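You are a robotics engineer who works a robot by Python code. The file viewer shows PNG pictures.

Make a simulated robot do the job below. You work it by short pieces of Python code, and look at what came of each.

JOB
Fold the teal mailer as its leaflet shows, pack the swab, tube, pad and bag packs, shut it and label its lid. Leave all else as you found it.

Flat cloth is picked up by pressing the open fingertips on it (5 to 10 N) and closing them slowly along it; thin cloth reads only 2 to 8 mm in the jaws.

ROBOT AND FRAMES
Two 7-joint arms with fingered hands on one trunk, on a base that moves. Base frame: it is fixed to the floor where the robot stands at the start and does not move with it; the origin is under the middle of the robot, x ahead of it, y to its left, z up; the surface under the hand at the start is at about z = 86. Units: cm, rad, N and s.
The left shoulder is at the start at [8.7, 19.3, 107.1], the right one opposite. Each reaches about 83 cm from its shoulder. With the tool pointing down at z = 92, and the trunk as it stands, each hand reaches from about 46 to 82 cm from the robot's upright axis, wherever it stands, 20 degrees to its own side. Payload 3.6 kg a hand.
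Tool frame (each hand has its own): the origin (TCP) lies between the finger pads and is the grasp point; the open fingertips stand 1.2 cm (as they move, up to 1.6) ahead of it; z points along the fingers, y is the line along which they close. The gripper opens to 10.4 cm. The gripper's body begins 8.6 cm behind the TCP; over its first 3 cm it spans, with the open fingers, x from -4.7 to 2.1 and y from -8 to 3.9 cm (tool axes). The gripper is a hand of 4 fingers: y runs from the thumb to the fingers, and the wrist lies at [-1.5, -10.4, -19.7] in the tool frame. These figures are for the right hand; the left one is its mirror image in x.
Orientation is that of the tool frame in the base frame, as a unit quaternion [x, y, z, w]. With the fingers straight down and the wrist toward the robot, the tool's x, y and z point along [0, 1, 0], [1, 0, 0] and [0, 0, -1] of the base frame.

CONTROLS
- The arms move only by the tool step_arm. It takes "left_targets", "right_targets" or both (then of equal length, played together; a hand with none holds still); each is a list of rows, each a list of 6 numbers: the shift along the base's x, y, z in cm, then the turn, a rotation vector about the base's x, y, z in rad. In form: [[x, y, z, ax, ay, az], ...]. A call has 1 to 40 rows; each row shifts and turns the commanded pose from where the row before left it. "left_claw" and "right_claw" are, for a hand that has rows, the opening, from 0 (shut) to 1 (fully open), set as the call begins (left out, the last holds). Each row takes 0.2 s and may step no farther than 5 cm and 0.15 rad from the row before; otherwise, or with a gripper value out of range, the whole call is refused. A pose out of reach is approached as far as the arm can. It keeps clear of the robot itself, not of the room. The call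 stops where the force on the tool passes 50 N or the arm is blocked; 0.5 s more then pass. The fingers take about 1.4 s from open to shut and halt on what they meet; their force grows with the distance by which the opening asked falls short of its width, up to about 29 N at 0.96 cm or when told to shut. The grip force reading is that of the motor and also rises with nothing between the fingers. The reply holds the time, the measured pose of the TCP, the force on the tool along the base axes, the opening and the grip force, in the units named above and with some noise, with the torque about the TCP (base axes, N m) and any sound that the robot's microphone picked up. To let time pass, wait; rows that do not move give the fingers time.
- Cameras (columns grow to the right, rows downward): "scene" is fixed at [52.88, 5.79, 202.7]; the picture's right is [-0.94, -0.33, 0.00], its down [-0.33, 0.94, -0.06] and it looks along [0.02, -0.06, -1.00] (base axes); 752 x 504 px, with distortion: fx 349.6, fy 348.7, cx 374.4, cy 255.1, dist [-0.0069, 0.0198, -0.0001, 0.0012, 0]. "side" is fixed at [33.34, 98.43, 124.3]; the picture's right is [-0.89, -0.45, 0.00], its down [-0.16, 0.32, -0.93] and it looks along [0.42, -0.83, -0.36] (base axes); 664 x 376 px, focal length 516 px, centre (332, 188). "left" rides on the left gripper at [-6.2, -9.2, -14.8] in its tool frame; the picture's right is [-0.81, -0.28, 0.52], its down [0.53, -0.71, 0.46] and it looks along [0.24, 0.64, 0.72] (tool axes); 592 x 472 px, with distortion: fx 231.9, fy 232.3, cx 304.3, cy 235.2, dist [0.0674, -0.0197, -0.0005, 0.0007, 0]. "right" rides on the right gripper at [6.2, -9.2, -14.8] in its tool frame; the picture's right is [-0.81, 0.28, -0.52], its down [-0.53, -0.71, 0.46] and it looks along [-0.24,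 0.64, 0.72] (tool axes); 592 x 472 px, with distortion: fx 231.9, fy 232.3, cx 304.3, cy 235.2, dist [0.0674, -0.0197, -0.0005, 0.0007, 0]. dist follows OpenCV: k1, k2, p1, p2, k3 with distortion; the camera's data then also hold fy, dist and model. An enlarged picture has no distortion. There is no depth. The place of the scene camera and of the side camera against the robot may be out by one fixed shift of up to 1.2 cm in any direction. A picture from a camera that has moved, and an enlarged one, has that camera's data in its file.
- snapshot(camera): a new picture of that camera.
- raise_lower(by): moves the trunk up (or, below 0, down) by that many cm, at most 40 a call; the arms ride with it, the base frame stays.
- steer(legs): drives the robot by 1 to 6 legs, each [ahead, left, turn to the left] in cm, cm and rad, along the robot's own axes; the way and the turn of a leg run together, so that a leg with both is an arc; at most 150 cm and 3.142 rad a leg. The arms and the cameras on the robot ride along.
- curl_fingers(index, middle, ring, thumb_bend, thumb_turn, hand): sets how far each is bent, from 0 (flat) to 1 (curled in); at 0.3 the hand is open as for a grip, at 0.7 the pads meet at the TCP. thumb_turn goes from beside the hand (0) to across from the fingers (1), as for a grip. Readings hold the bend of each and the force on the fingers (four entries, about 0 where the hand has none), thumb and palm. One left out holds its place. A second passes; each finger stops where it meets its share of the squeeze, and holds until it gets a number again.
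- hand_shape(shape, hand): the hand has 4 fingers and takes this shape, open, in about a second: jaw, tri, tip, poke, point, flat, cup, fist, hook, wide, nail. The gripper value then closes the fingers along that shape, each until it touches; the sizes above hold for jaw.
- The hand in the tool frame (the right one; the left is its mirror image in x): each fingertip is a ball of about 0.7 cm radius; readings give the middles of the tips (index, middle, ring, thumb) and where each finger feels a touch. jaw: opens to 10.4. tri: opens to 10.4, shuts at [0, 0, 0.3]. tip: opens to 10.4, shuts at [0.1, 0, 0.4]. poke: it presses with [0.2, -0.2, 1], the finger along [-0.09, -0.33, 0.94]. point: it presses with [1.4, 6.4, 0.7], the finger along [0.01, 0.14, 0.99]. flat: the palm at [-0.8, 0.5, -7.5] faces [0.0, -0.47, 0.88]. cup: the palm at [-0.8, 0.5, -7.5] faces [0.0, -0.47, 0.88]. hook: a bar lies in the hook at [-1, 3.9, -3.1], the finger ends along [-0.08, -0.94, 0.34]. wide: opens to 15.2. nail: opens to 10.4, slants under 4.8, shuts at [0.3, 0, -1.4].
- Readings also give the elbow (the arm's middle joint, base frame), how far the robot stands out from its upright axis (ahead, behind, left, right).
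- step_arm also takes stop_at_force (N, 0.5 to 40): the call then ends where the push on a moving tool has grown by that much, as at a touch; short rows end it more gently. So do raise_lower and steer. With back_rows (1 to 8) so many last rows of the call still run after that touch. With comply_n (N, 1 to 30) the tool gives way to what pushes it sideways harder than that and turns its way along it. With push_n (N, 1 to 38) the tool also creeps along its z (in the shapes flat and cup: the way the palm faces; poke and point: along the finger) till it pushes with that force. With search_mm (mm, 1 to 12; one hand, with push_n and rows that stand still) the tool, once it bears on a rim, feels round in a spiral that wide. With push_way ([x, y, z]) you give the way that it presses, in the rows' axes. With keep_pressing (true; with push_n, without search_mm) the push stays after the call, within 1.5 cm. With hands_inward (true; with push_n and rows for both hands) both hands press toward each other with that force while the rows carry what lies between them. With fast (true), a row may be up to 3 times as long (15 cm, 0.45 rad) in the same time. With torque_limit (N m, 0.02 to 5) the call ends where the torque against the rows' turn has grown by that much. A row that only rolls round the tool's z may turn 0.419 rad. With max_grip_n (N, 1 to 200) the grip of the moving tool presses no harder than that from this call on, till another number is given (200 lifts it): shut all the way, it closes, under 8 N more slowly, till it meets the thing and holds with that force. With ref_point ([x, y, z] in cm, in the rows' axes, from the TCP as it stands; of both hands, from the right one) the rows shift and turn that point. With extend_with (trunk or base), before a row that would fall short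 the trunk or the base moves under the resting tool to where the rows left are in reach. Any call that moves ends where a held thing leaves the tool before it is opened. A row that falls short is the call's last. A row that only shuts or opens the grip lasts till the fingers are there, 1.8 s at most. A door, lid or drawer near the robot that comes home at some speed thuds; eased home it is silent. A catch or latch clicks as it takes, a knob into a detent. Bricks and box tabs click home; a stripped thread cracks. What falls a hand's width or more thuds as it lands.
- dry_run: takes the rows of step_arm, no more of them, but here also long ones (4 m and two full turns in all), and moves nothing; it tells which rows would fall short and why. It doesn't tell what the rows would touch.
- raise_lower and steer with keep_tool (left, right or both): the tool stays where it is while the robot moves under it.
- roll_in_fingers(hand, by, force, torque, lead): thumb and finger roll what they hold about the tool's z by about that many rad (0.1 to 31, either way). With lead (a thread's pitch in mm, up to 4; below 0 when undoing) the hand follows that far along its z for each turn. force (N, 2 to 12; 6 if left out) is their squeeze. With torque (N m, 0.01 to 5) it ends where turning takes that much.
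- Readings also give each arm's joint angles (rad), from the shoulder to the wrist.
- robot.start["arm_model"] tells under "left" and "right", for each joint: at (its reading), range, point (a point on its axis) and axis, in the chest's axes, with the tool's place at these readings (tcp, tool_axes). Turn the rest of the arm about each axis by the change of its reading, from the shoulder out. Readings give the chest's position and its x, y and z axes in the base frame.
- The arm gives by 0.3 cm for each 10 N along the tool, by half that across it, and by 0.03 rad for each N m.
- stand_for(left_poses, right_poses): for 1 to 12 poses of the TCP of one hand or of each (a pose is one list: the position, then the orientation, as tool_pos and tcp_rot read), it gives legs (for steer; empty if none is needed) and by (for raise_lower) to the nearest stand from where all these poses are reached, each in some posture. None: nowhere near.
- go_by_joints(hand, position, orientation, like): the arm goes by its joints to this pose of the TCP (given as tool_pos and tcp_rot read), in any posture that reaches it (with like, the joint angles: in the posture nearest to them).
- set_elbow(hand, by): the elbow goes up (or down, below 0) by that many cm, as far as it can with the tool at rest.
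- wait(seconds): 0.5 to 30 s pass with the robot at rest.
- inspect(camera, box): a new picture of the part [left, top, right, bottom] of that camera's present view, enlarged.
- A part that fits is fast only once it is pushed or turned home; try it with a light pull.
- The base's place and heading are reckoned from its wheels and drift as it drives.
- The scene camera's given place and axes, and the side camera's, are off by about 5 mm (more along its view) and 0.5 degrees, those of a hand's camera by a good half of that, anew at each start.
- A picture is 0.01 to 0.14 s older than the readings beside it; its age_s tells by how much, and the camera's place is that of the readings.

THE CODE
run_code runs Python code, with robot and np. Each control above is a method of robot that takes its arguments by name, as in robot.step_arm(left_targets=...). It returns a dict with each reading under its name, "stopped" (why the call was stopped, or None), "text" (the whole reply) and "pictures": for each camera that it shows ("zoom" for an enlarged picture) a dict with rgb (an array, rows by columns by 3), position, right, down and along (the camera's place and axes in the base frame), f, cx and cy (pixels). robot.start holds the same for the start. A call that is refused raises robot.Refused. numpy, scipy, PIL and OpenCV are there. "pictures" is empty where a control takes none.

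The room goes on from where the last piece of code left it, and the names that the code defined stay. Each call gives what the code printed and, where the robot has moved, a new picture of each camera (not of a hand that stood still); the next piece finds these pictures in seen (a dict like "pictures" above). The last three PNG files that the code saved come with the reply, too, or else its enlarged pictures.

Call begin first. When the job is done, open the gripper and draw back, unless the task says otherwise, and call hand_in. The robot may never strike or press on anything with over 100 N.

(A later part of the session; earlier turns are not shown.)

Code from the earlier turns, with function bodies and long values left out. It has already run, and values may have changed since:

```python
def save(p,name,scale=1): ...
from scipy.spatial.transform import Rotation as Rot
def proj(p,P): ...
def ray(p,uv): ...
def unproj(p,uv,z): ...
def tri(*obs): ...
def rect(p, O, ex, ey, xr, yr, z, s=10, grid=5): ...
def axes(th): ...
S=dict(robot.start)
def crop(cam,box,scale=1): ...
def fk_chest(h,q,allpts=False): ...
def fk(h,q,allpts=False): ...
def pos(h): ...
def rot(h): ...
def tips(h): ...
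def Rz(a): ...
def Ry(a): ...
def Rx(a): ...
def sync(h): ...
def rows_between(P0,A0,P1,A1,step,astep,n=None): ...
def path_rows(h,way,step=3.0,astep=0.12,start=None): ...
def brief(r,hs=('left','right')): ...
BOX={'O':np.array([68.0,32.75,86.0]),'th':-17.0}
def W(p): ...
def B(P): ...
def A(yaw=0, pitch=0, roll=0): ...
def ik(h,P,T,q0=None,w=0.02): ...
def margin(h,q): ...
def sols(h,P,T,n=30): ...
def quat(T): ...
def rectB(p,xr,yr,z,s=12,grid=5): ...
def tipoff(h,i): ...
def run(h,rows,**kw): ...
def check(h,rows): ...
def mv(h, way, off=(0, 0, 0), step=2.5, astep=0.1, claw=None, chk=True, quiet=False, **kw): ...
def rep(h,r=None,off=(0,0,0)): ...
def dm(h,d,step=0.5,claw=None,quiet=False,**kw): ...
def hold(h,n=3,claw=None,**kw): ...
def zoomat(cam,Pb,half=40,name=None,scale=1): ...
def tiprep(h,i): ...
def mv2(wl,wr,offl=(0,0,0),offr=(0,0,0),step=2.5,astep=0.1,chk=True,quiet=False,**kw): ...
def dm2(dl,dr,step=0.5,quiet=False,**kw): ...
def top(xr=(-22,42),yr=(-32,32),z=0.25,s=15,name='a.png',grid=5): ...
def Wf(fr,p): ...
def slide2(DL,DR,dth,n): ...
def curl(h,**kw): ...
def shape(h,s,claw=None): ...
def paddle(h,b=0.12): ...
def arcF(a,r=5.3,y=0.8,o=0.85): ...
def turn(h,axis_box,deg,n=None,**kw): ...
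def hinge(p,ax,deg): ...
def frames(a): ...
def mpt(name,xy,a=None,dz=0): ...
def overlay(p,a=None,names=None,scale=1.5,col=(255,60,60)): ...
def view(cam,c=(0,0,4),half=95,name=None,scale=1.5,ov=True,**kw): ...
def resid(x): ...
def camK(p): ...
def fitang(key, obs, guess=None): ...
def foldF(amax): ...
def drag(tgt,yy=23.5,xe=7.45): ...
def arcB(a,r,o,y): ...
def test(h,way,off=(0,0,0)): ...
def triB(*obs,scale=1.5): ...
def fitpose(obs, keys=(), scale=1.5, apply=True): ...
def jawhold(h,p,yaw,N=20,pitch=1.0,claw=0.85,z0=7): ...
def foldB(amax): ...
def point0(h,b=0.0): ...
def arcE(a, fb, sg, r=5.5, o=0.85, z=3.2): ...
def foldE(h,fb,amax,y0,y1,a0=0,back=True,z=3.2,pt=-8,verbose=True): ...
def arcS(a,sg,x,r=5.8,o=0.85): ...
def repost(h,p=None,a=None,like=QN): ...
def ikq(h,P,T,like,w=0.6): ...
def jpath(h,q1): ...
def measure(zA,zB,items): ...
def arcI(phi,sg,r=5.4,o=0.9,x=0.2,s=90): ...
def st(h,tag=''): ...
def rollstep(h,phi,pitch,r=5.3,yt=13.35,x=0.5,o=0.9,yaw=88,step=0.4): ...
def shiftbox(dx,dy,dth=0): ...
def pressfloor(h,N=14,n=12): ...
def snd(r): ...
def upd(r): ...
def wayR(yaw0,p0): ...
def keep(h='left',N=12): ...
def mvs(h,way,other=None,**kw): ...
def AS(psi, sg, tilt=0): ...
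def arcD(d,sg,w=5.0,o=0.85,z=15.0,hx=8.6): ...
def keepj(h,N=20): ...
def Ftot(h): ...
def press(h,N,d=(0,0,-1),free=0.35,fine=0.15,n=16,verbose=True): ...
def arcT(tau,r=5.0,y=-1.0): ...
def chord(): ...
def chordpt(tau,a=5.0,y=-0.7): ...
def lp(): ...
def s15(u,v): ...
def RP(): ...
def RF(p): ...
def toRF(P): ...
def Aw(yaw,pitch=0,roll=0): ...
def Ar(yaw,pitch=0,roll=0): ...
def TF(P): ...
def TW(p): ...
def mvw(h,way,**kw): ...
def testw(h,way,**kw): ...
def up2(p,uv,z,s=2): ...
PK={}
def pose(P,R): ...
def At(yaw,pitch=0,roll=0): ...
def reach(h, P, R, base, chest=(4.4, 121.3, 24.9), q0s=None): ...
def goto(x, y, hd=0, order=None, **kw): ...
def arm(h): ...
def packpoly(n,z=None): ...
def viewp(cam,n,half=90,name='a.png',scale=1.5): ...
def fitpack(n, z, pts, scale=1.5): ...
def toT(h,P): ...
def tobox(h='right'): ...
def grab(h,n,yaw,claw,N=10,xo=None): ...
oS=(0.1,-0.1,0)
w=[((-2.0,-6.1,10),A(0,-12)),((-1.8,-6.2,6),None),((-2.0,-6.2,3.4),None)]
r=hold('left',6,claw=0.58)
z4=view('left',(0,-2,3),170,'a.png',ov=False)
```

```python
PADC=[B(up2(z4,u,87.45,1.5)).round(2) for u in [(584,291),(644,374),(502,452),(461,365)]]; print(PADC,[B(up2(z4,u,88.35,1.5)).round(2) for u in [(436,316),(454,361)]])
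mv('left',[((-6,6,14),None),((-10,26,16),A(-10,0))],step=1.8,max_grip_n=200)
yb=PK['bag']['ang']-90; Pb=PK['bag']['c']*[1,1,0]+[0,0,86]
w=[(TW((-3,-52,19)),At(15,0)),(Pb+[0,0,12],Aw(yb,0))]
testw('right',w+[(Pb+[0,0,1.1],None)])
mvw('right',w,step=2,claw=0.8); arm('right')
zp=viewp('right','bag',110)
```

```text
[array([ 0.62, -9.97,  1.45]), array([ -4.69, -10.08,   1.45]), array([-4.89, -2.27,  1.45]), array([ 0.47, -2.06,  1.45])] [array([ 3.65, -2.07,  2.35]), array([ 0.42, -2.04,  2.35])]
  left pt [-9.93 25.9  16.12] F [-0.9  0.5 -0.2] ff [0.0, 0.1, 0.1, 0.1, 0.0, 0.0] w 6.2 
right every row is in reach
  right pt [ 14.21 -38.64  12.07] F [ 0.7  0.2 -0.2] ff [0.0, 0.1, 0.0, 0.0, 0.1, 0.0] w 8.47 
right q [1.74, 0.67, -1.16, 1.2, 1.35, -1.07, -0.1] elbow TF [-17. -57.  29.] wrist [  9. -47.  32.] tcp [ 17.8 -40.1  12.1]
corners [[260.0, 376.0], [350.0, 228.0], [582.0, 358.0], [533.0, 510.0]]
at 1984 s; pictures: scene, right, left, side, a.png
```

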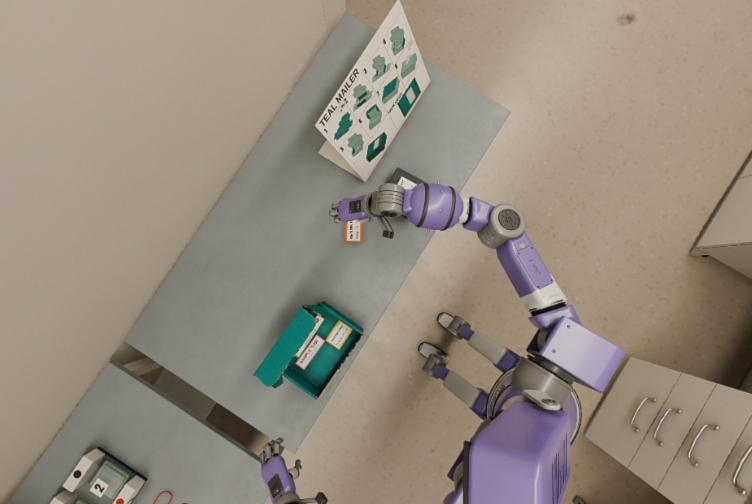

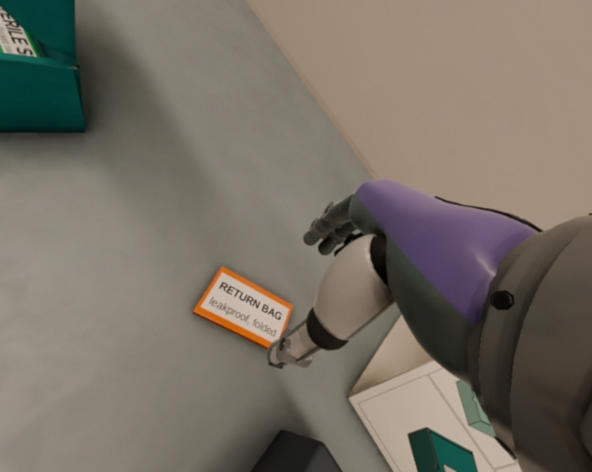

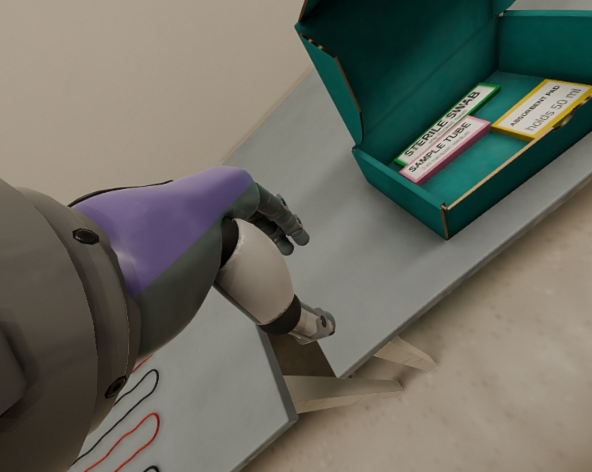

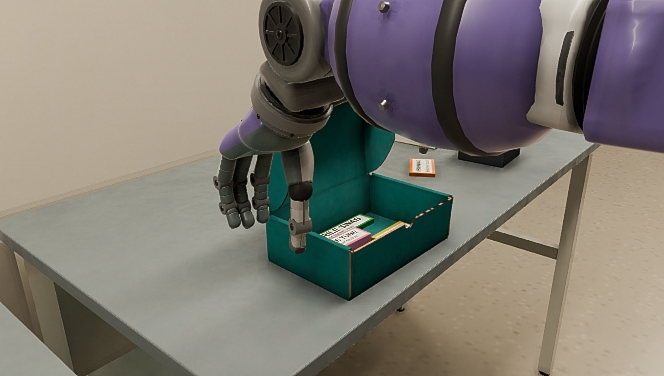

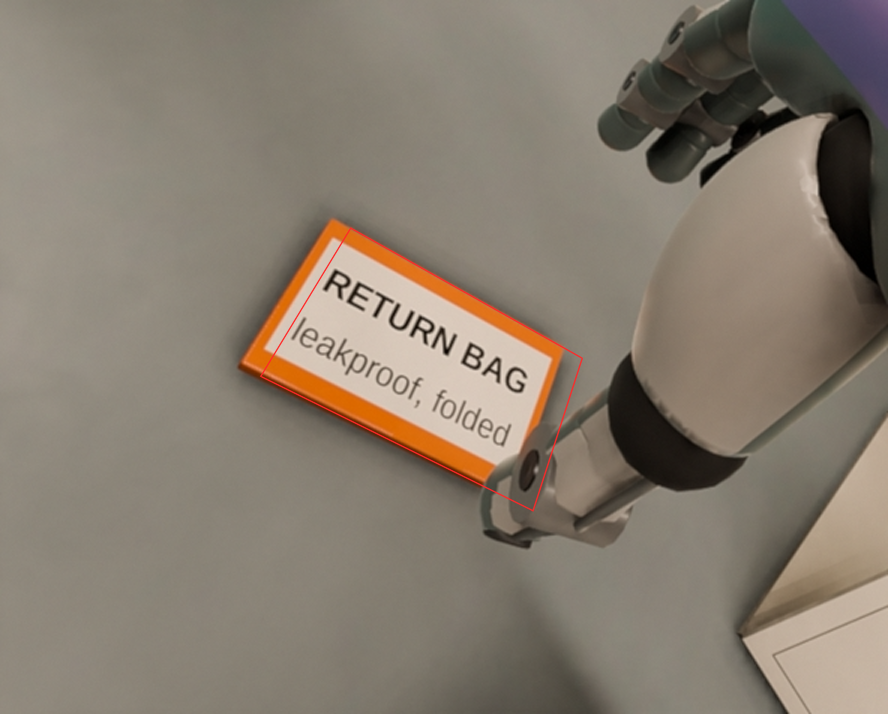

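```python
PK['bag']['h']=1.0
fitpack('bag',zp,{0:(243,360),1:(334,219),2:(562,348)})
yb=PK['bag']['ang']-90
grab('right','bag',yb,0.78); arm('right')
zp=viewp('right','bag',110,'b.png')
r=hold('right',8,claw=0.0,max_grip_n=10); rep('right',r); print(np.round(S['right_fingertips'],1).tolist())
r=dm('right',(0,0,2),step=0.5); hold('right',3); rep('right')
zp=view('right',B(pos('right')),130,'a.png',ov=False)
```

```text
shift [-0.05  0.69 -0.37] res [-2.  1.  0. -2.  3.  0.]
  right pt [ 14.13 -38.15   1.7 ] F [ 1.1  0.9 -1.1] ff [0.0, 0.0, 0.1, 0.0, 0.1, 0.0] w 8.19 
  right pt [ 14.04 -37.87   1.1 ] F [-0.   0.8  1.8] ff [0.0, 2.4, 0.0, 0.0, 0.0, 0.1] w 8.13 
tips z [0.71 0.73 1.13 0.77]
right q [1.58, 0.62, -1.21, 1.1, 1.31, -0.86, -0.15] elbow TF [-17. -56.  24.] wrist [  9. -46.  21.] tcp [ 17.7 -39.3   1.1]
corners [[204.0, 363.0], [309.0, 177.0], [609.0, 369.0], [577.0, 568.0]]
  right pt [ 14.01 -37.76   1.1 ] F [ 0.2 -0.1  2.9] ff [5.3, 1.6, 1.4, 0.0, 7.6, 0.0] w 5.08 
[[0.6, 3.0, 0.4], [-1.0, 3.0, 0.2], [-2.7, 2.9, 0.0], [0.1, -3.7, 0.3]]
  right pt [ 14.01 -38.03   3.03] F [0.5 0.5 0.4] ff [5.5, 3.3, 0.8, 0.0, 9.6, 0.1] w 4.85 
  right pt [ 13.99 -38.05   2.99] F [-0.1 -0.1  0.3] ff [5.3, 3.5, 0.8, 0.0, 9.7, 0.1] w 4.85
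at 1997 s; pictures: scene, right, side, b.png, a.png
```

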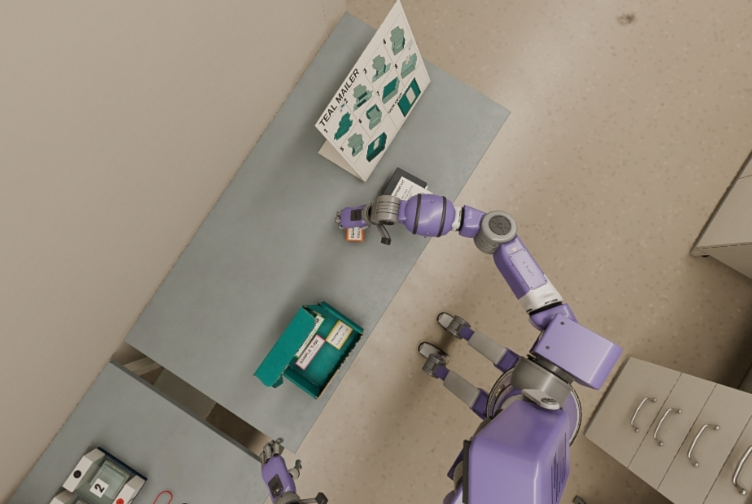

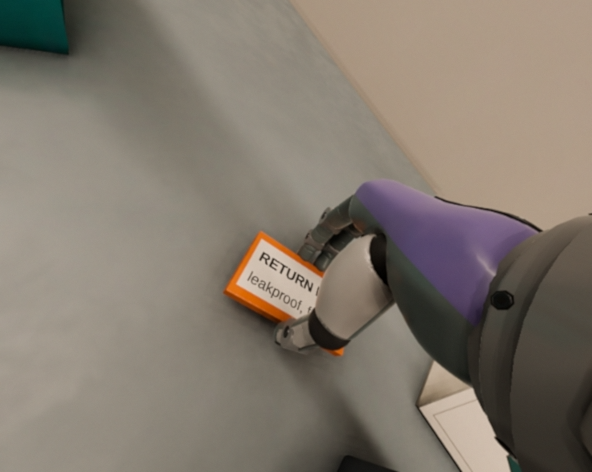

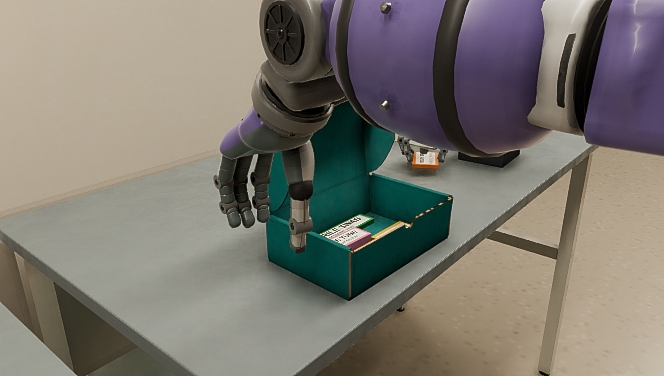

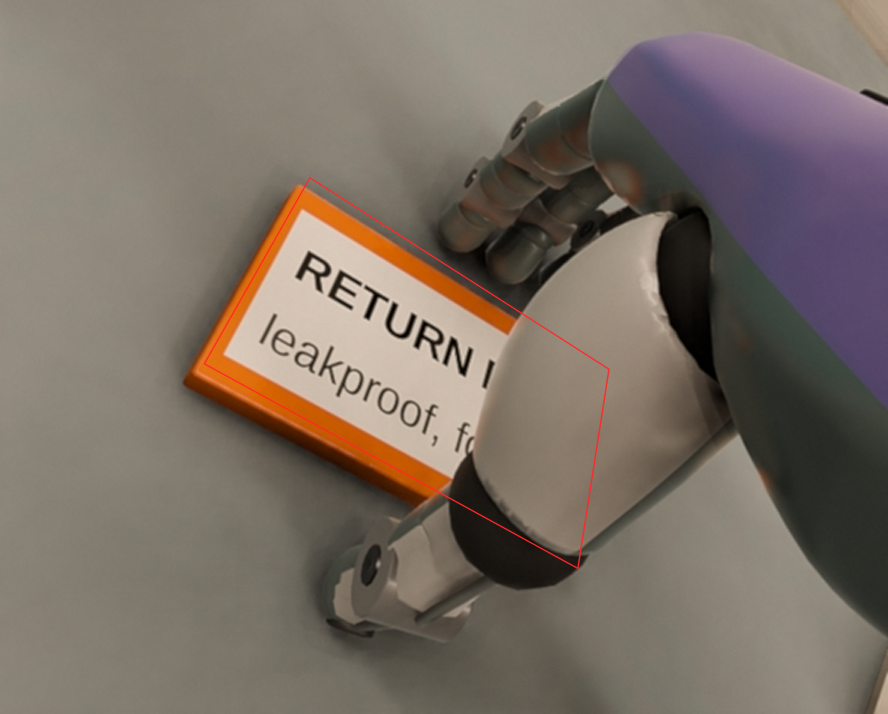

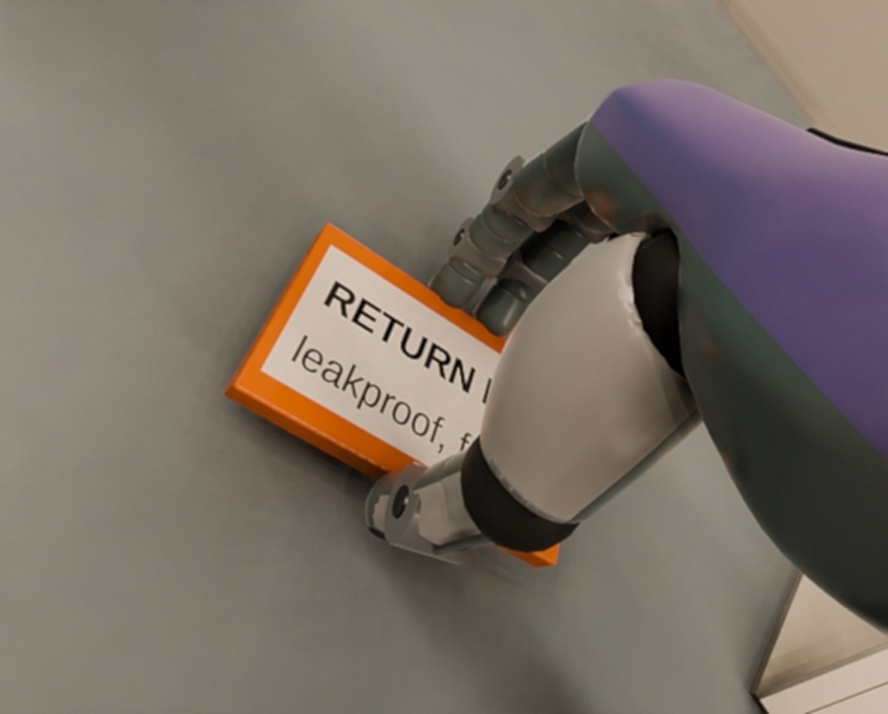

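```python
print([toT('right',up2(zp,u,pos('right')[2]-0.15,1.5)).round(2) for u in [(328,223),(231,386),(555,553)]])
w=[((12,-36,9),A(30,0)),((-3,-24,11),A(12,0)),((-4,-5,11),A(0,0))]
test('right',w+[((-2.2,-5.3,3),A(0,-10))])
mv('right',w,step=1.0,astep=0.05); arm('right')
z4=view('right',(1,0,4),170,'a.png')
```

```text
[array([4.73, 2.09, 0.15]), array([ 4.83, -3.32,  0.15]), array([-4.78, -3.18,  0.15])]
right every row is in reach
  right pt [-4.04 -4.89 11.06] F [-0.2 -0.1 -0.6] ff [5.9, 3.6, 0.5, 0.0, 10.0, 0.1] w 4.79 
right q [1.75, -0.06, -1.42, 1.56, 0.65, -1.72, 1.5] elbow TF [-13. -35.  27.] wrist [-10.  -7.  31.] tcp [ 0.9 -5.6 11.1]
at 2007 s; pictures: scene, right, side, a.png
```

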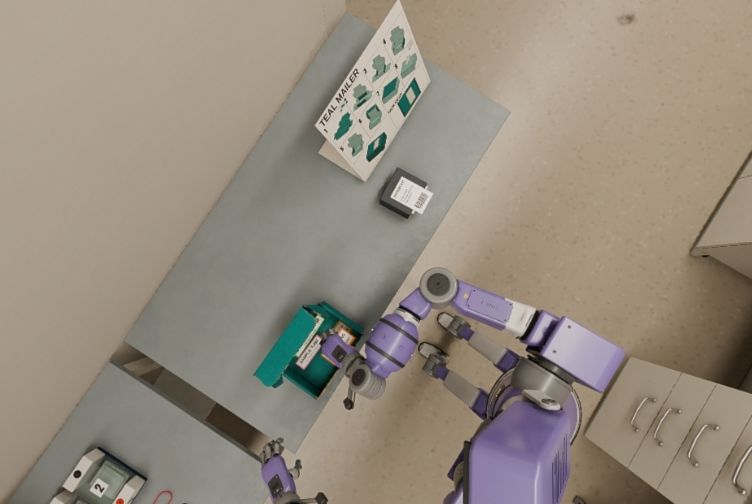

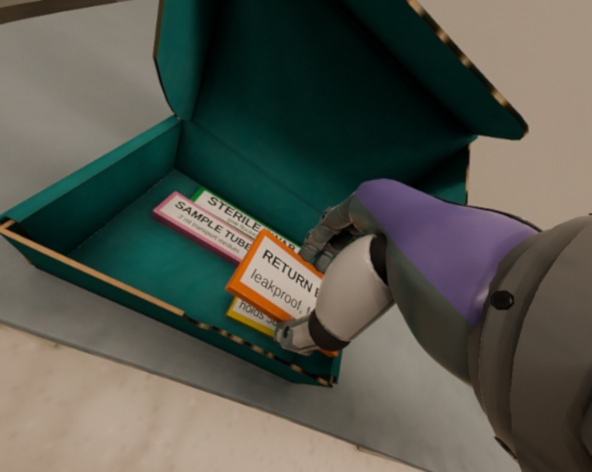

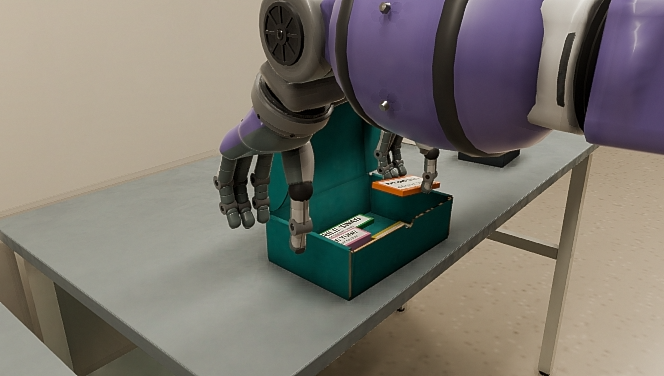

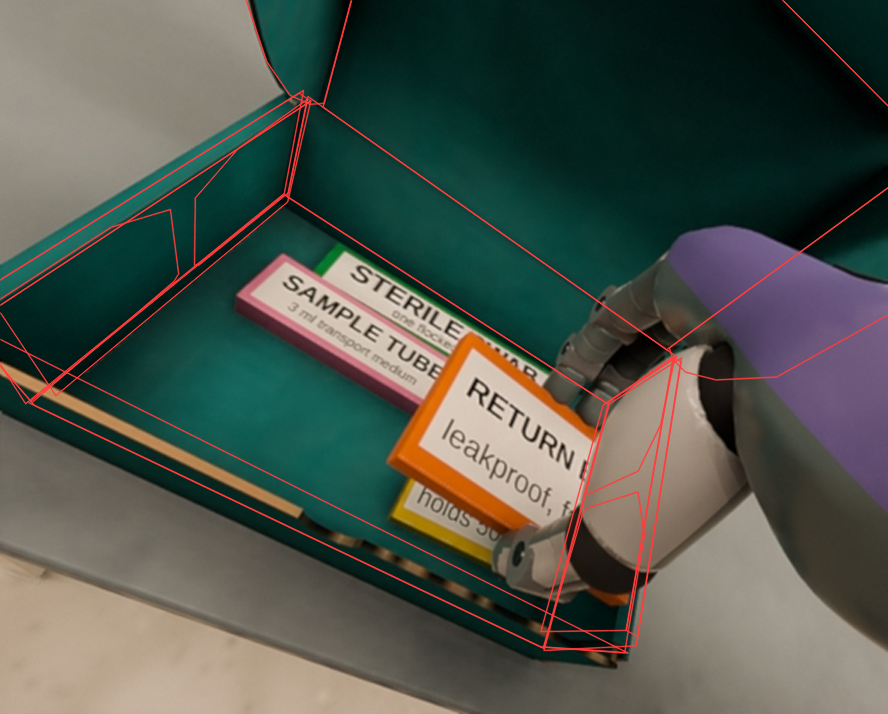

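```python
pr=seen['right']
fitpose([(pr,'F',(-15.12,12),s15(2,229)),(z4,'F',(-15.12,-12),(617,664)),(z4,'floor',(7.75,11.5),(287,205)),(z4,'sL',(7.95,19.6),(289,91)),(pr,'F',(-7.87,12),s15(38,268)),(z4,'F',(-7.87,-12),(540,657))],keys=('F',))
print(B(up2(z4,(391,513),87.45,1.5)).round(2),B(up2(z4,(236,296),88.35,1.5)).round(2))
oS=(0.0,-0.55,0)
w=[((-2.1,-5.2,9.5),A(0,-9)),((-2.0,-5.2,6),None),((-2.2,-5.2,4.2),None)]
mv('right',w,off=oS,step=0.6); print(B(tips('right')).round(1))
z4=view('right',(0,-3,3),170,'a.png',ov=False); z=view('scene',(0,0,6),55,'b.png',ov=False)
```

```text
shift [-0.58  0.17  0.31] {'F': np.float64(87.2)} res [-3. -3.  6.  0. -4.  1.  2.  1.  5.  1. -5. -0.]
in table frame [ 4.51 -0.72  0.  ] -1.88
[-5.26 -2.16  1.45] [-0.04  8.99  2.35]
  right pt [-2.03 -5.09  4.24] F [ 0.4  0.  -0.2] ff [5.3, 3.9, 0.4, 0.0, 9.7, 0.0] w 4.82 
[[ 1.3 -4.6  3.2]
 [ 1.1 -6.3  3.3]
 [ 0.8 -7.8  3.8]
 [-5.2 -5.1  4.4]]
at 2010 s; pictures: scene, right, side, a.png, b.png
```

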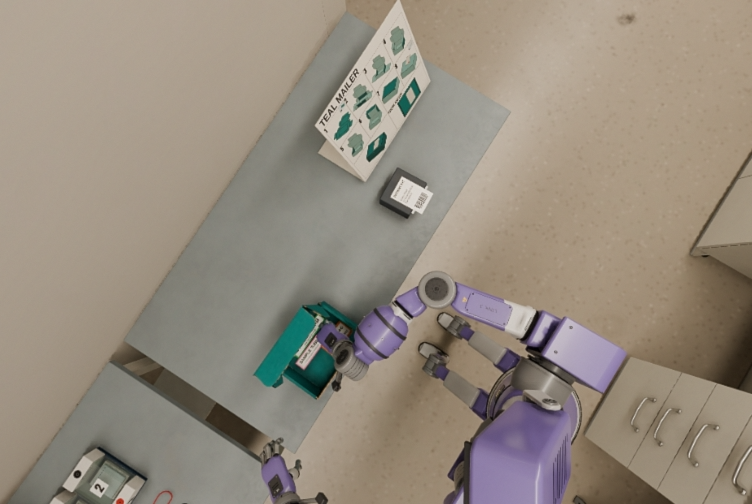

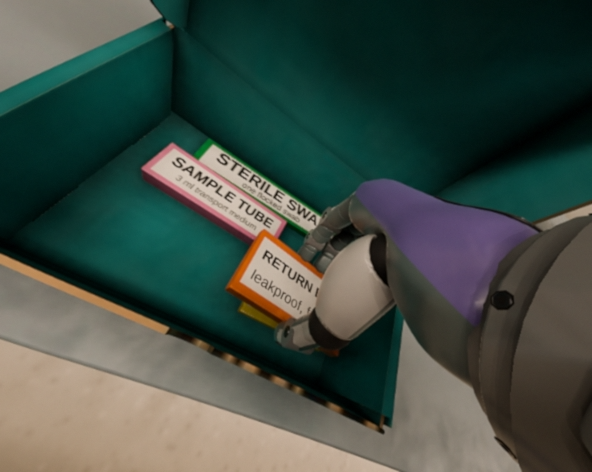

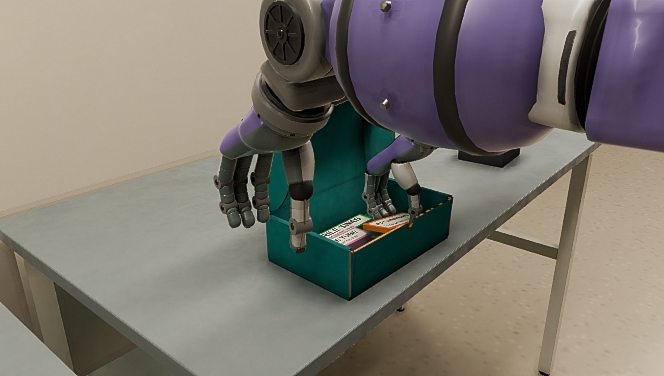

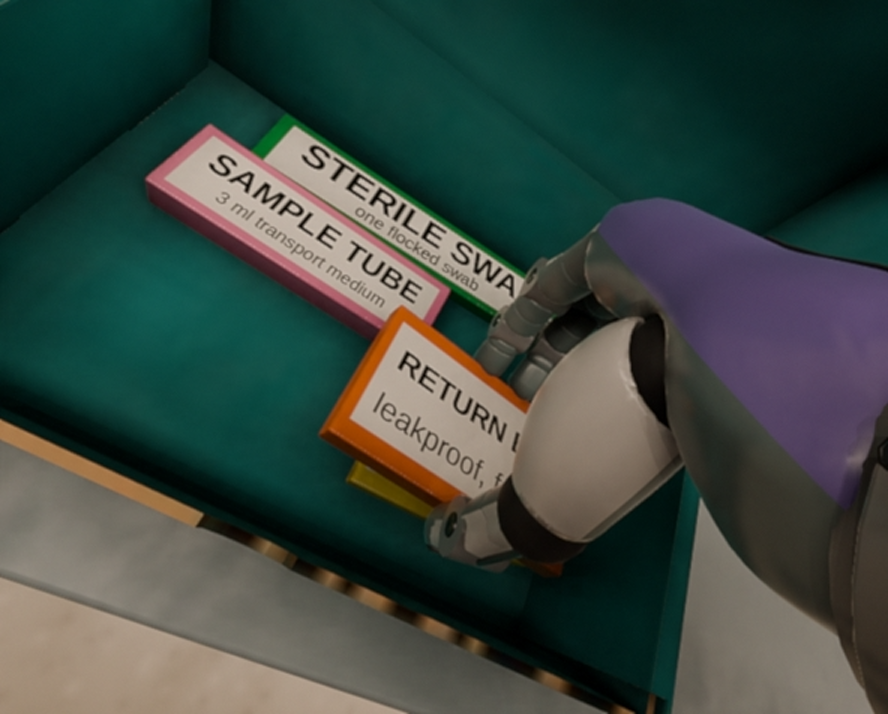

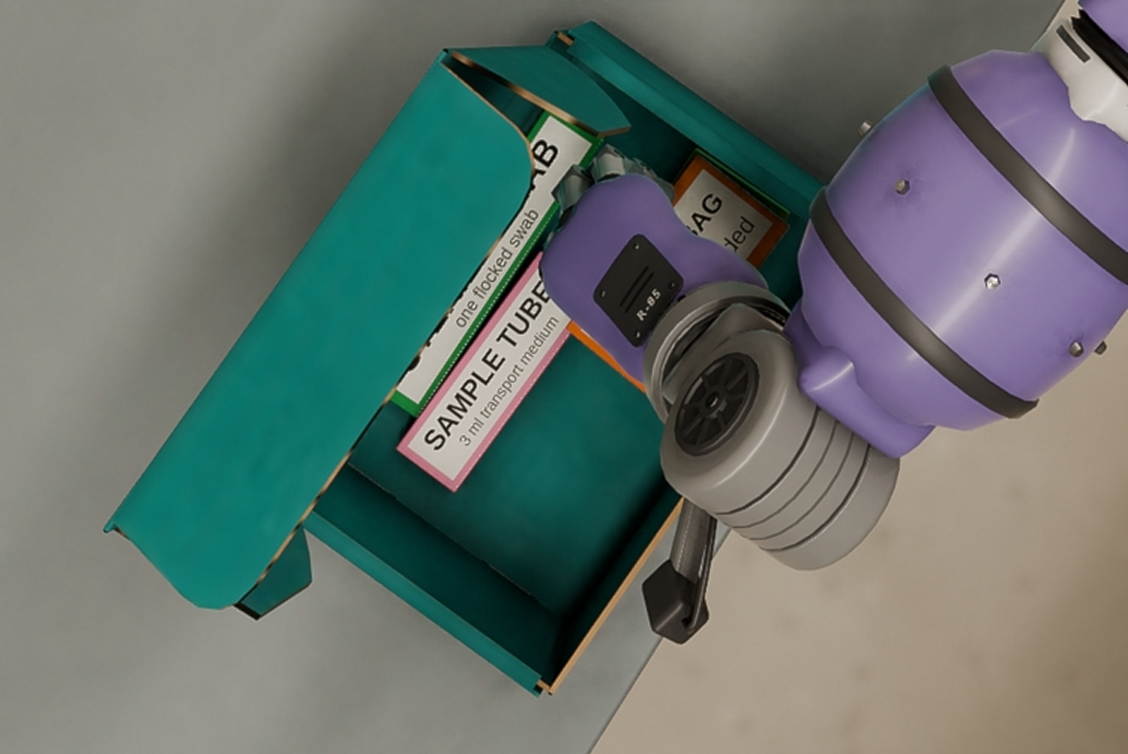

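```python
mv('right',[((-2.65,-5.3,3.9),A(0,-11))],off=oS,step=0.3)
for i in range(8):
    r=dm('right',(0,0,-0.2),step=0.2,quiet=True); hold('right',2); rep('right')
    if S['right_wrist_force'][2]>1.2 or B(tips('right'))[:2,2].min()<2.3: break
dm('right',(0.2,0,0),quiet=True)
r=hold('right',6,claw=0.57); rep('right',r)
dm('right',(0.2,0,2.4),step=0.5)
mv('right',[((-2,-5,9.5),None),((-5,-2,13),A(10,0))],step=0.8)
z4=view('right',(0,-1,3),170,'a.png',ov=False); z=view('scene',(0,0,6),55,'b.png',ov=False)
```

```text
right pt [-2.78 -5.28  3.89] F [ 0.6 -0.4 -0.3] ff [5.2, 3.8, 0.3, 0.1, 9.7, 0.0] w 4.82 
  right pt [-2.2  -5.38  3.59] F [-0.7 -0.3 -0.4] ff [5.3, 3.7, 0.1, 0.0, 9.1, 0.0] w 4.83 
  right pt [-2.26 -5.4   3.44] F [-0.7 -0.8  1.4] ff [5.1, 3.4, 2.7, 0.0, 9.3, 0.0] w 4.84 
  right pt [-2.09 -5.26  3.46] F [ 0.5 -0.6  0.5] ff [0.0, 0.0, 0.0, 0.0, 0.1, 0.0] w 6.03 
  right pt [-1.93 -5.37  5.69] F [ 1.5  0.1 -0.5] ff [0.1, 0.1, 0.1, 0.1, 0.1, 0.0] w 6.03 
  right pt [-4.79 -1.92 13.05] F [-0.5 -0.8  0. ] ff [0.1, 0.1, 0.0, 0.0, 0.0, 0.1] w 6.03
at 2020 s; pictures: scene, right, side, a.png, b.png
```

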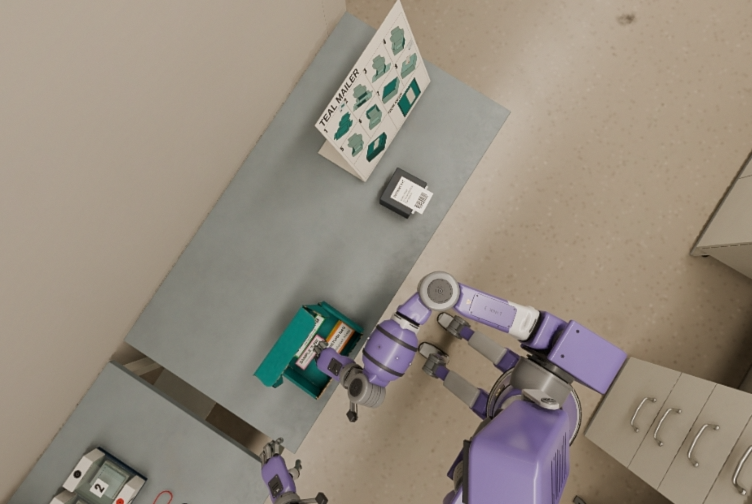

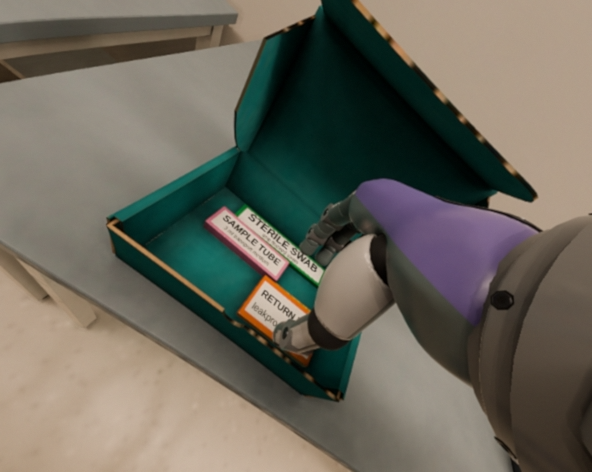

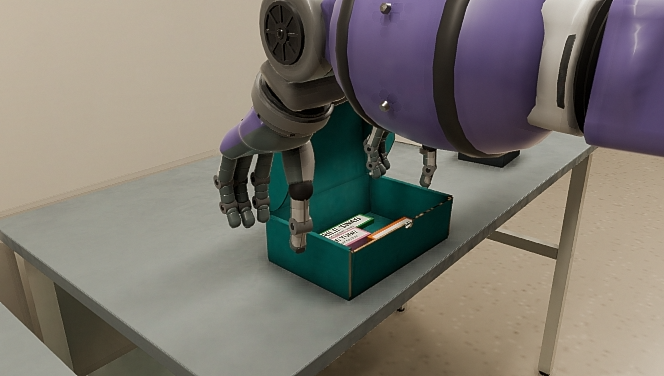

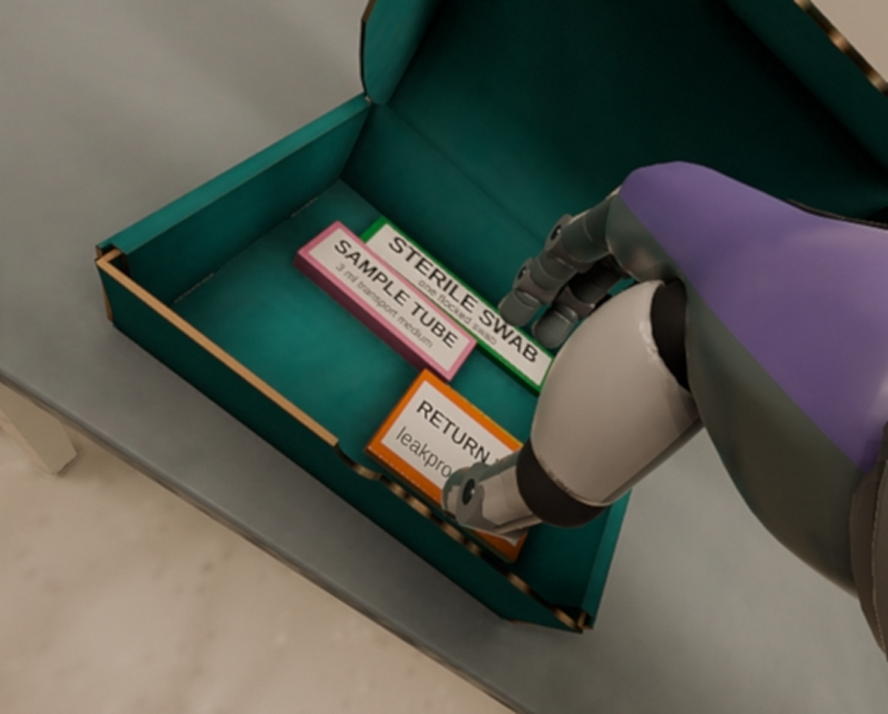

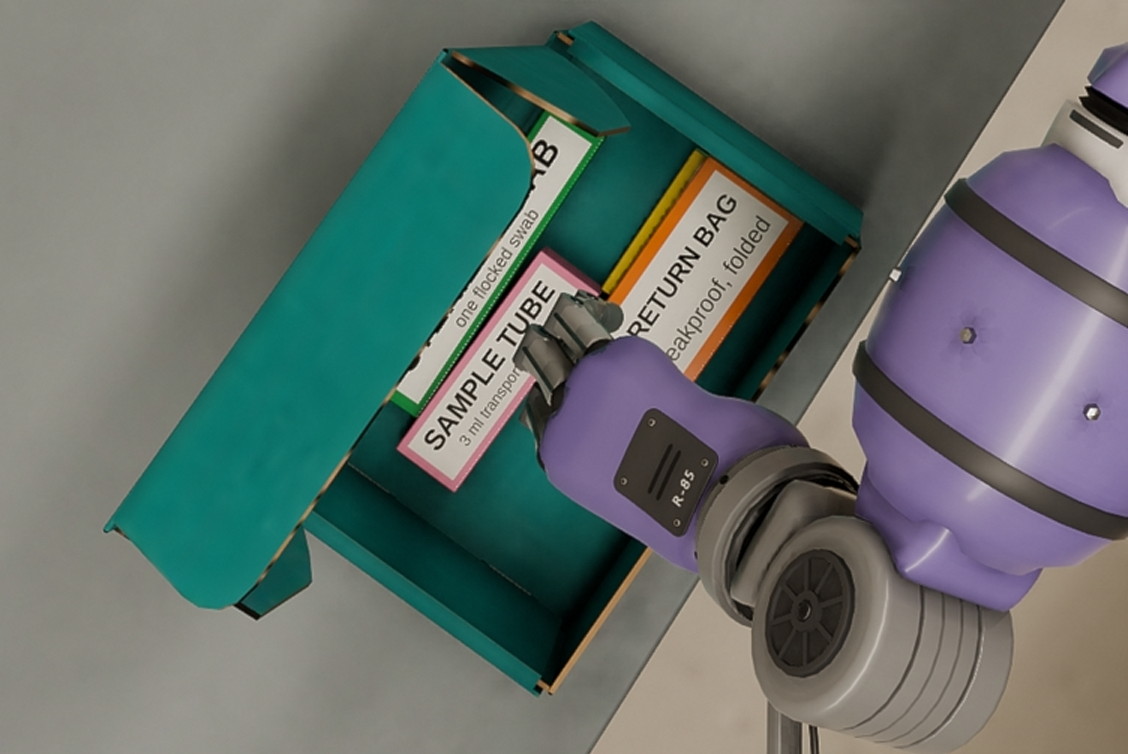

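```python
HH=np.array([7.87,0,7.32])
def corner(lam,tau,b=3.8,D=5.4,y=2.0,H=None,gapF=0.0):
    H=HH if H is None else H; l=np.radians(lam); t=np.radians(lam+tau)
    u=np.array([-np.sin(l),0,np.cos(l)]); n=np.array([np.cos(l),0,np.sin(l)]); tt=np.array([-np.sin(t),0,np.cos(t)]); m=np.array([np.cos(t),0,np.sin(t)])
    C=H+15.45*u; Tc=C+b*tt+0.83*m
    dn=0.83+gapF-(Tc-H)@n; du=-np.sqrt(max(D*D-dn*dn,0)); Fc=Tc+dn*n+du*u
    d=Fc-Tc; pitch=np.degrees(np.arctan2(d[2],d[0])); a=15.45-(Fc-H)@u
    Tc=Tc+[0,y,0]
    return Tc,pitch,a
def Aback(yaw=-86,pitch=25,roll=20):
    R=A(yaw,pitch); ax=Rz(BOX['th']+yaw)@np.array([1.,0,0])
    return Rot.from_rotvec(ax*np.radians(roll)).as_matrix()@R
for s in (20,-20):
    R=Aback(roll=s); print(s,(Rz(BOX['th']).T@R).round(2))
oT=np.array([0,-2.7,0.3])
for base in [(-42,5,-25),(-44,3,-25),(-42,2,-15),(-45,6,-35),(-40,0,-20)]:
    print(base)
    for s in (-20,):
        print('   back',reach('left',W((8.9,2.5,3.8)),Aback(roll=s),base))
    for lam,tau in[(-3,75),(30,88),(65,105),(72,105)]:
        Tc,pit,a=corner(lam,tau); R=A(0,pit); print('   ',lam,round(pit),round(a,1),reach('right',W(Tc)-R@oT,R,base))
    print('   press',reach('right',W((-6,0,8.6)),A(0,20),base))
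```

```text
20 [[ 0.94 -0.08  0.34]
 [ 0.07 -0.91 -0.4 ]
 [ 0.34  0.4  -0.85]]
-20 [[ 0.94  0.21 -0.28]
 [ 0.07 -0.89 -0.44]
 [-0.34  0.4  -0.85]]
(-42, 5, -25)
   back (0.0, [1.0, 0.8, -0.5, 1.3, 1.9, -1.2, -0.9])
    -3 -40 1.5 (3.4, [2.2, -0.4, -1.6, 0.6, 1.8, -1.6, 0.6])
    30 -2 1.9 (0.0, [1.8, -0.0, -1.2, 1.8, 0.8, -1.8, 1.2])
    65 36 2.8 (0.0, [0.9, 0.1, -1.3, 2.3, -0.5, -1.5, 0.9])
    72 43 2.8 (0.0, [0.8, 0.2, -1.3, 2.2, -0.7, -1.3, 0.9])
   press (0.0, [1.1, 0.2, -1.3, 2.2, -0.1, -1.7, 1.0])
(-44, 3, -25)
   back (0.0, [1.0, 0.8, -0.4, 1.2, 2.0, -1.3, -1.0])
    -3 -40 1.5 (5.2, [2.2, -0.4, -1.6, 0.6, 1.8, -1.6, 0.6])
    30 -2 1.9 (0.0, [1.8, -0.1, -1.2, 1.7, 0.8, -1.8, 1.1])
    65 36 2.8 (0.0, [1.0, 0.0, -1.3, 2.2, -0.5, -1.5, 0.9])
    72 43 2.8 (0.0, [0.9, 0.1, -1.4, 2.1, -0.7, -1.3, 1.0])
   press (0.0, [1.1, 0.1, -1.3, 2.1, -0.1, -1.7, 1.0])
(-42, 2, -15)
   back (0.0, [1.2, 0.6, -0.6, 1.2, 1.9, -1.3, -1.0])
    -3 -40 1.5 (1.0, [2.2, -0.4, -1.6, 0.4, 1.7, -1.7, 0.5])
    30 -2 1.9 (0.0, [1.8, 0.1, -1.2, 1.9, 0.8, -1.9, 1.3])
    65 36 2.8 (0.0, [0.9, 0.1, -1.3, 2.3, -0.6, -1.7, 1.0])
    72 43 2.8 (0.0, [0.8, 0.2, -1.4, 2.3, -0.8, -1.5, 1.0])
   press (0.0, [1.1, 0.2, -1.3, 2.3, -0.2, -1.8, 1.0])
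(-45, 6, -35)
   back (0.0, [0.8, 0.9, -0.2, 1.3, 2.0, -1.2, -1.0])
    -3 -40 1.5 (8.5, [2.2, -0.4, -1.6, 0.8, 1.8, -1.4, 0.6])
    30 -2 1.9 (0.0, [1.8, -0.2, -1.2, 1.5, 0.8, -1.6, 1.0])
    65 36 2.8 (0.0, [1.0, -0.0, -1.3, 2.1, -0.4, -1.3, 0.8])
    72 43 2.8 (0.0, [0.8, 0.0, -1.3, 2.1, -0.6, -1.1, 0.9])
   press (0.0, [1.1, 0.0, -1.3, 2.0, -0.0, -1.5, 0.9])
(-40, 0, -20)
   back (0.0, [1.0, 0.8, -0.5, 1.4, 2.0, -1.3, -1.0])
    -3 -40 1.5 (2.1, [2.2, -0.4, -1.6, 0.6, 1.8, -1.7, 0.7])
    30 -2 1.9 (0.0, [1.8, -0.1, -1.2, 1.9, 0.8, -1.9, 1.3])
    65 36 2.8 (0.0, [0.9, 0.0, -1.4, 2.2, -0.6, -1.7, 1.0])
    72 43 2.8 (0.0, [0.8, 0.1, -1.5, 2.2, -0.9, -1.5, 1.0])
   press (0.0, [1.1, 0.1, -1.4, 2.2, -0.3, -1.8, 1.0])
at 2020 s; pictures: none, as the robot has not moved
```

```python
base=(-43,2,-18)
print(reach('left',W((-7.3,14,6)),A(-45,35),base),reach('left',W((-6.3,15,6)),A(-65,35),base),reach('left',W((8.9,2.5,3.8)),Aback(-94,25,-20),base),reach('right',W((3.7,2,21.7)),A(0,-10),base))
mv('right',[((-6,-10,15),A(10,0)),((-6,-22,16),A(15,0))],step=1.8,max_grip_n=200)
goto(-48.9,2,0); arm('left'); arm('right')
goto(-48.9,2,-18); arm('left'); arm('right')
goto(-43,2,-18); arm('left'); arm('right')
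```

```text
(0.0, [1.0, 1.7, -1.6, 2.4, -1.4, -0.6, 2.4]) (0.0, [1.0, 1.7, -1.4, 2.2, 0.6, 0.5, 0.4]) (0.0, [1.2, 0.6, -0.6, 1.0, 1.9, -1.5, -1.1]) (0.0, [1.9, -0.1, -1.2, 1.5, 1.0, -1.7, 1.1])
  right pt [ -5.92 -22.12  16.17] F [-0.5 -0.  -0.5] ff [0.0, 0.1, 0.1, 0.0, 0.0, 0.0] w 6.03 
base TF [-49.1   2.7] 0.3 stop None
left q [1.8, 1.67, -1.32, 1.8, 1.66, -0.96, -0.1] elbow TF [-42.  53.  35.] wrist [-14.  52.  36.] tcp [-4.  48.5 16. ]
right q [2.0, 0.6, -1.5, 2.16, 0.97, -1.48, 1.35] elbow TF [-15. -32.  34.] wrist [-12.  -3.  36.] tcp [-2.1  0.7 16.1]
base TF [-48.7   1.7] -18.4 stop None
left q [1.8, 1.67, -1.32, 1.8, 1.66, -0.96, -0.1] elbow TF [-27.  48.  34.] wrist [ 0. 38. 36.] tcp [ 8.5 31.2 15.9]
right q [2.0, 0.6, -1.49, 2.16, 0.97, -1.48, 1.35] elbow TF [-27. -42.  34.] wrist [-15. -15.  36.] tcp [ -4.8 -14.8  16. ]
base TF [-42.8   2. ] -17.8 stop None
left q [1.8, 1.67, -1.32, 1.8, 1.66, -0.96, -0.1] elbow TF [-22.  48.  35.] wrist [ 6. 39. 36.] tcp [14.  32.  16.1]
right q [2.0, 0.6, -1.49, 2.16, 0.97, -1.48, 1.35] elbow TF [-22. -41.  34.] wrist [-10. -15.  36.] tcp [  0.9 -14.1  16. ]
at 2029 s; pictures: scene, right, left, side
```

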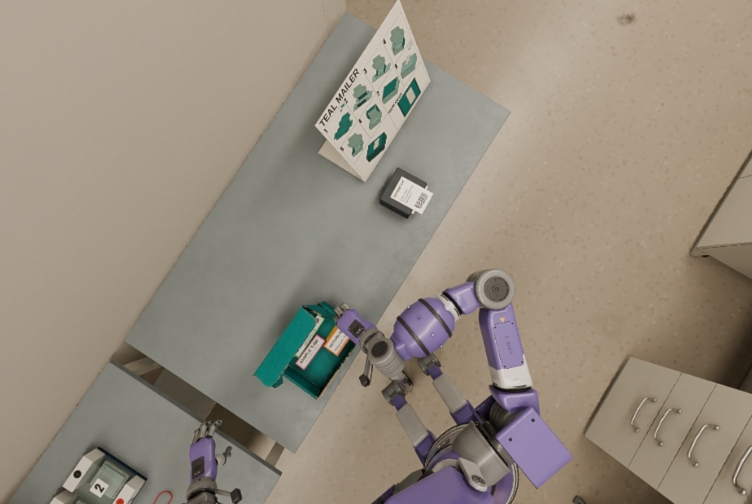

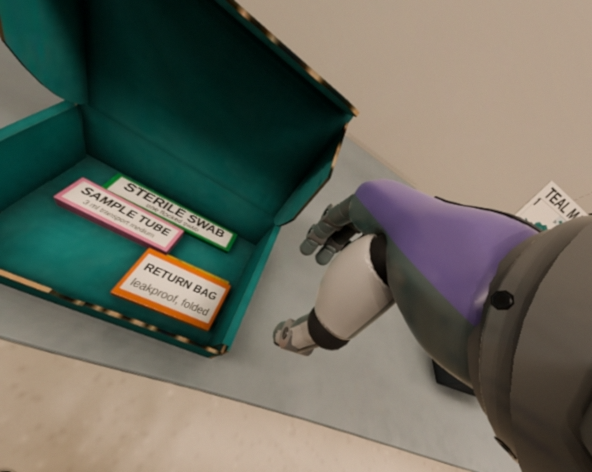

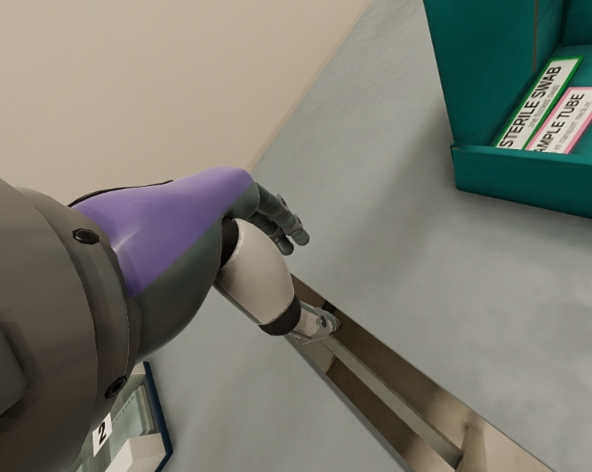

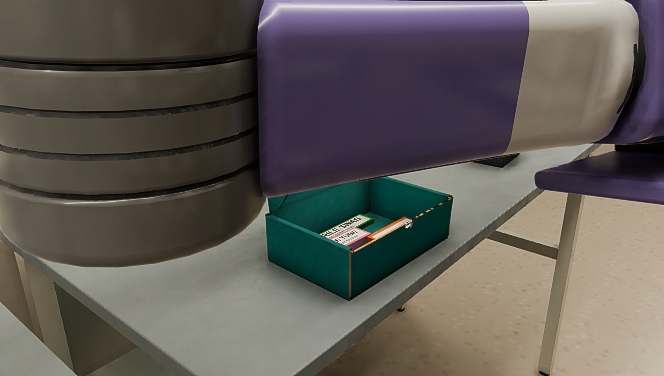

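```python
mv('right',[((-6,-14,15),None),((-6,-17.5,11),A(0,0))],step=1.2)
w=[((0,26,15),A(-15,0)),((-4,19,11),A(-10,0))]
test('left',w); mv('left',w,step=1.5)
for h in('right','left'): print(B(robot.snapshot(camera=h)['pictures'][h]['position']))
z4=view('right',(4,-11.5,13),110,'a.png',ov=False); z3=view('left',(4,11.5,13),110,'b.png',ov=False); z=view('scene',(0,0,6),55,'c.png',ov=False)
```

```text
right pt [ -5.82 -17.46  10.88] F [-0.  -1.1  0.3] ff [0.0, 0.0, 0.0, 0.0, 0.1, 0.0] w 6.03 
left left hand would fall short: row 6 (row 6: joint 4 at its end (1 is at the shoulder); short by 2.5 cm and 0.017 rad; the last pose is in reach with the trunk moved by 5.0 cm; with extend_with the robot looks for a place from which the rows are in reach)
NOT RUN: left hand would fall short: row 13, 14 (row 13: joint 4 at its end (1 is at the shoulder); short by 0.8 cm and 0.0 rad; the last pose is in reach with the trunk moved by 5.0 cm; with extend_with the robot looks for a place from which the rows are in reach)
Traceback (most recent call last):
  File "code212", line 3, in <module>
    test('left',w); mv('left',w,step=1.5)
                    ~~^^^^^^^^^^^^^^^^^^^
  File "code17", line 29, in mv
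    if 'every row' not in t: print('NOT RUN:',t); raise RuntimeError('reach')
                                                  ^^^^^^^^^^^^^^^^^^^^^^^^^^^
RuntimeError: reach
at 2031 s; pictures: scene, right, side
```

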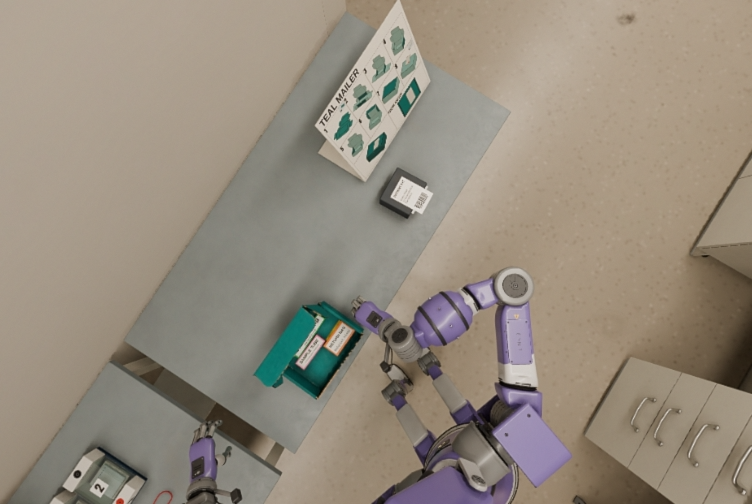

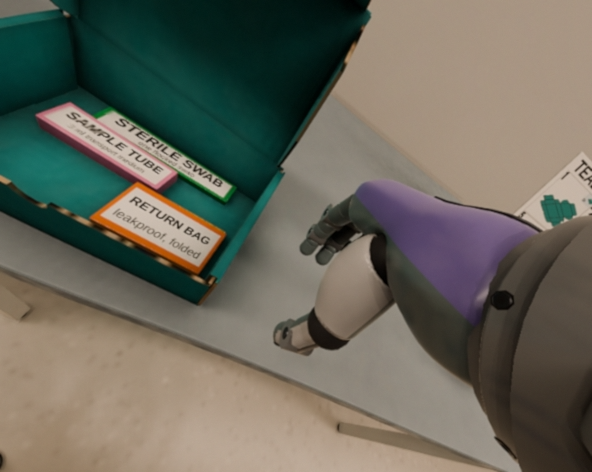

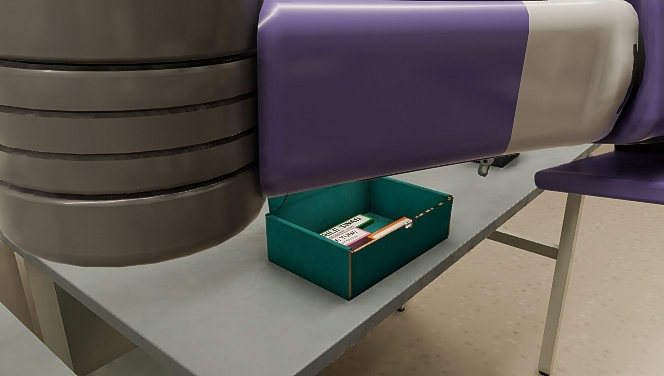

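```python
print(B(robot.snapshot(camera='right')['pictures']['right']['position']))
z4=view('right',(2,-11.5,11),130,'a.png',ov=False)
mv('right',[((-6.5,-10,12),None),((-5,5.5,11.5),A(0,5))],step=1.5)
print(B(robot.snapshot(camera='right')['pictures']['right']['position']))
z5=view('right',(2,11.5,11),130,'b.png',ov=False); z=view('scene',(0,0,6),55,'c.png',ov=False)
```

```text
[-15.19955867 -11.32241547  25.83      ]
  right pt [-5.08  5.52 11.68] F [ 0.4 -0.1 -0.9] ff [0.1, 0.1, 0.1, 0.0, 0.0, 0.1] w 6.03 
[-15.40243982  11.83727665  25.69      ]
at 2035 s; pictures: scene, right, side, a.png, b.png, c.png
```

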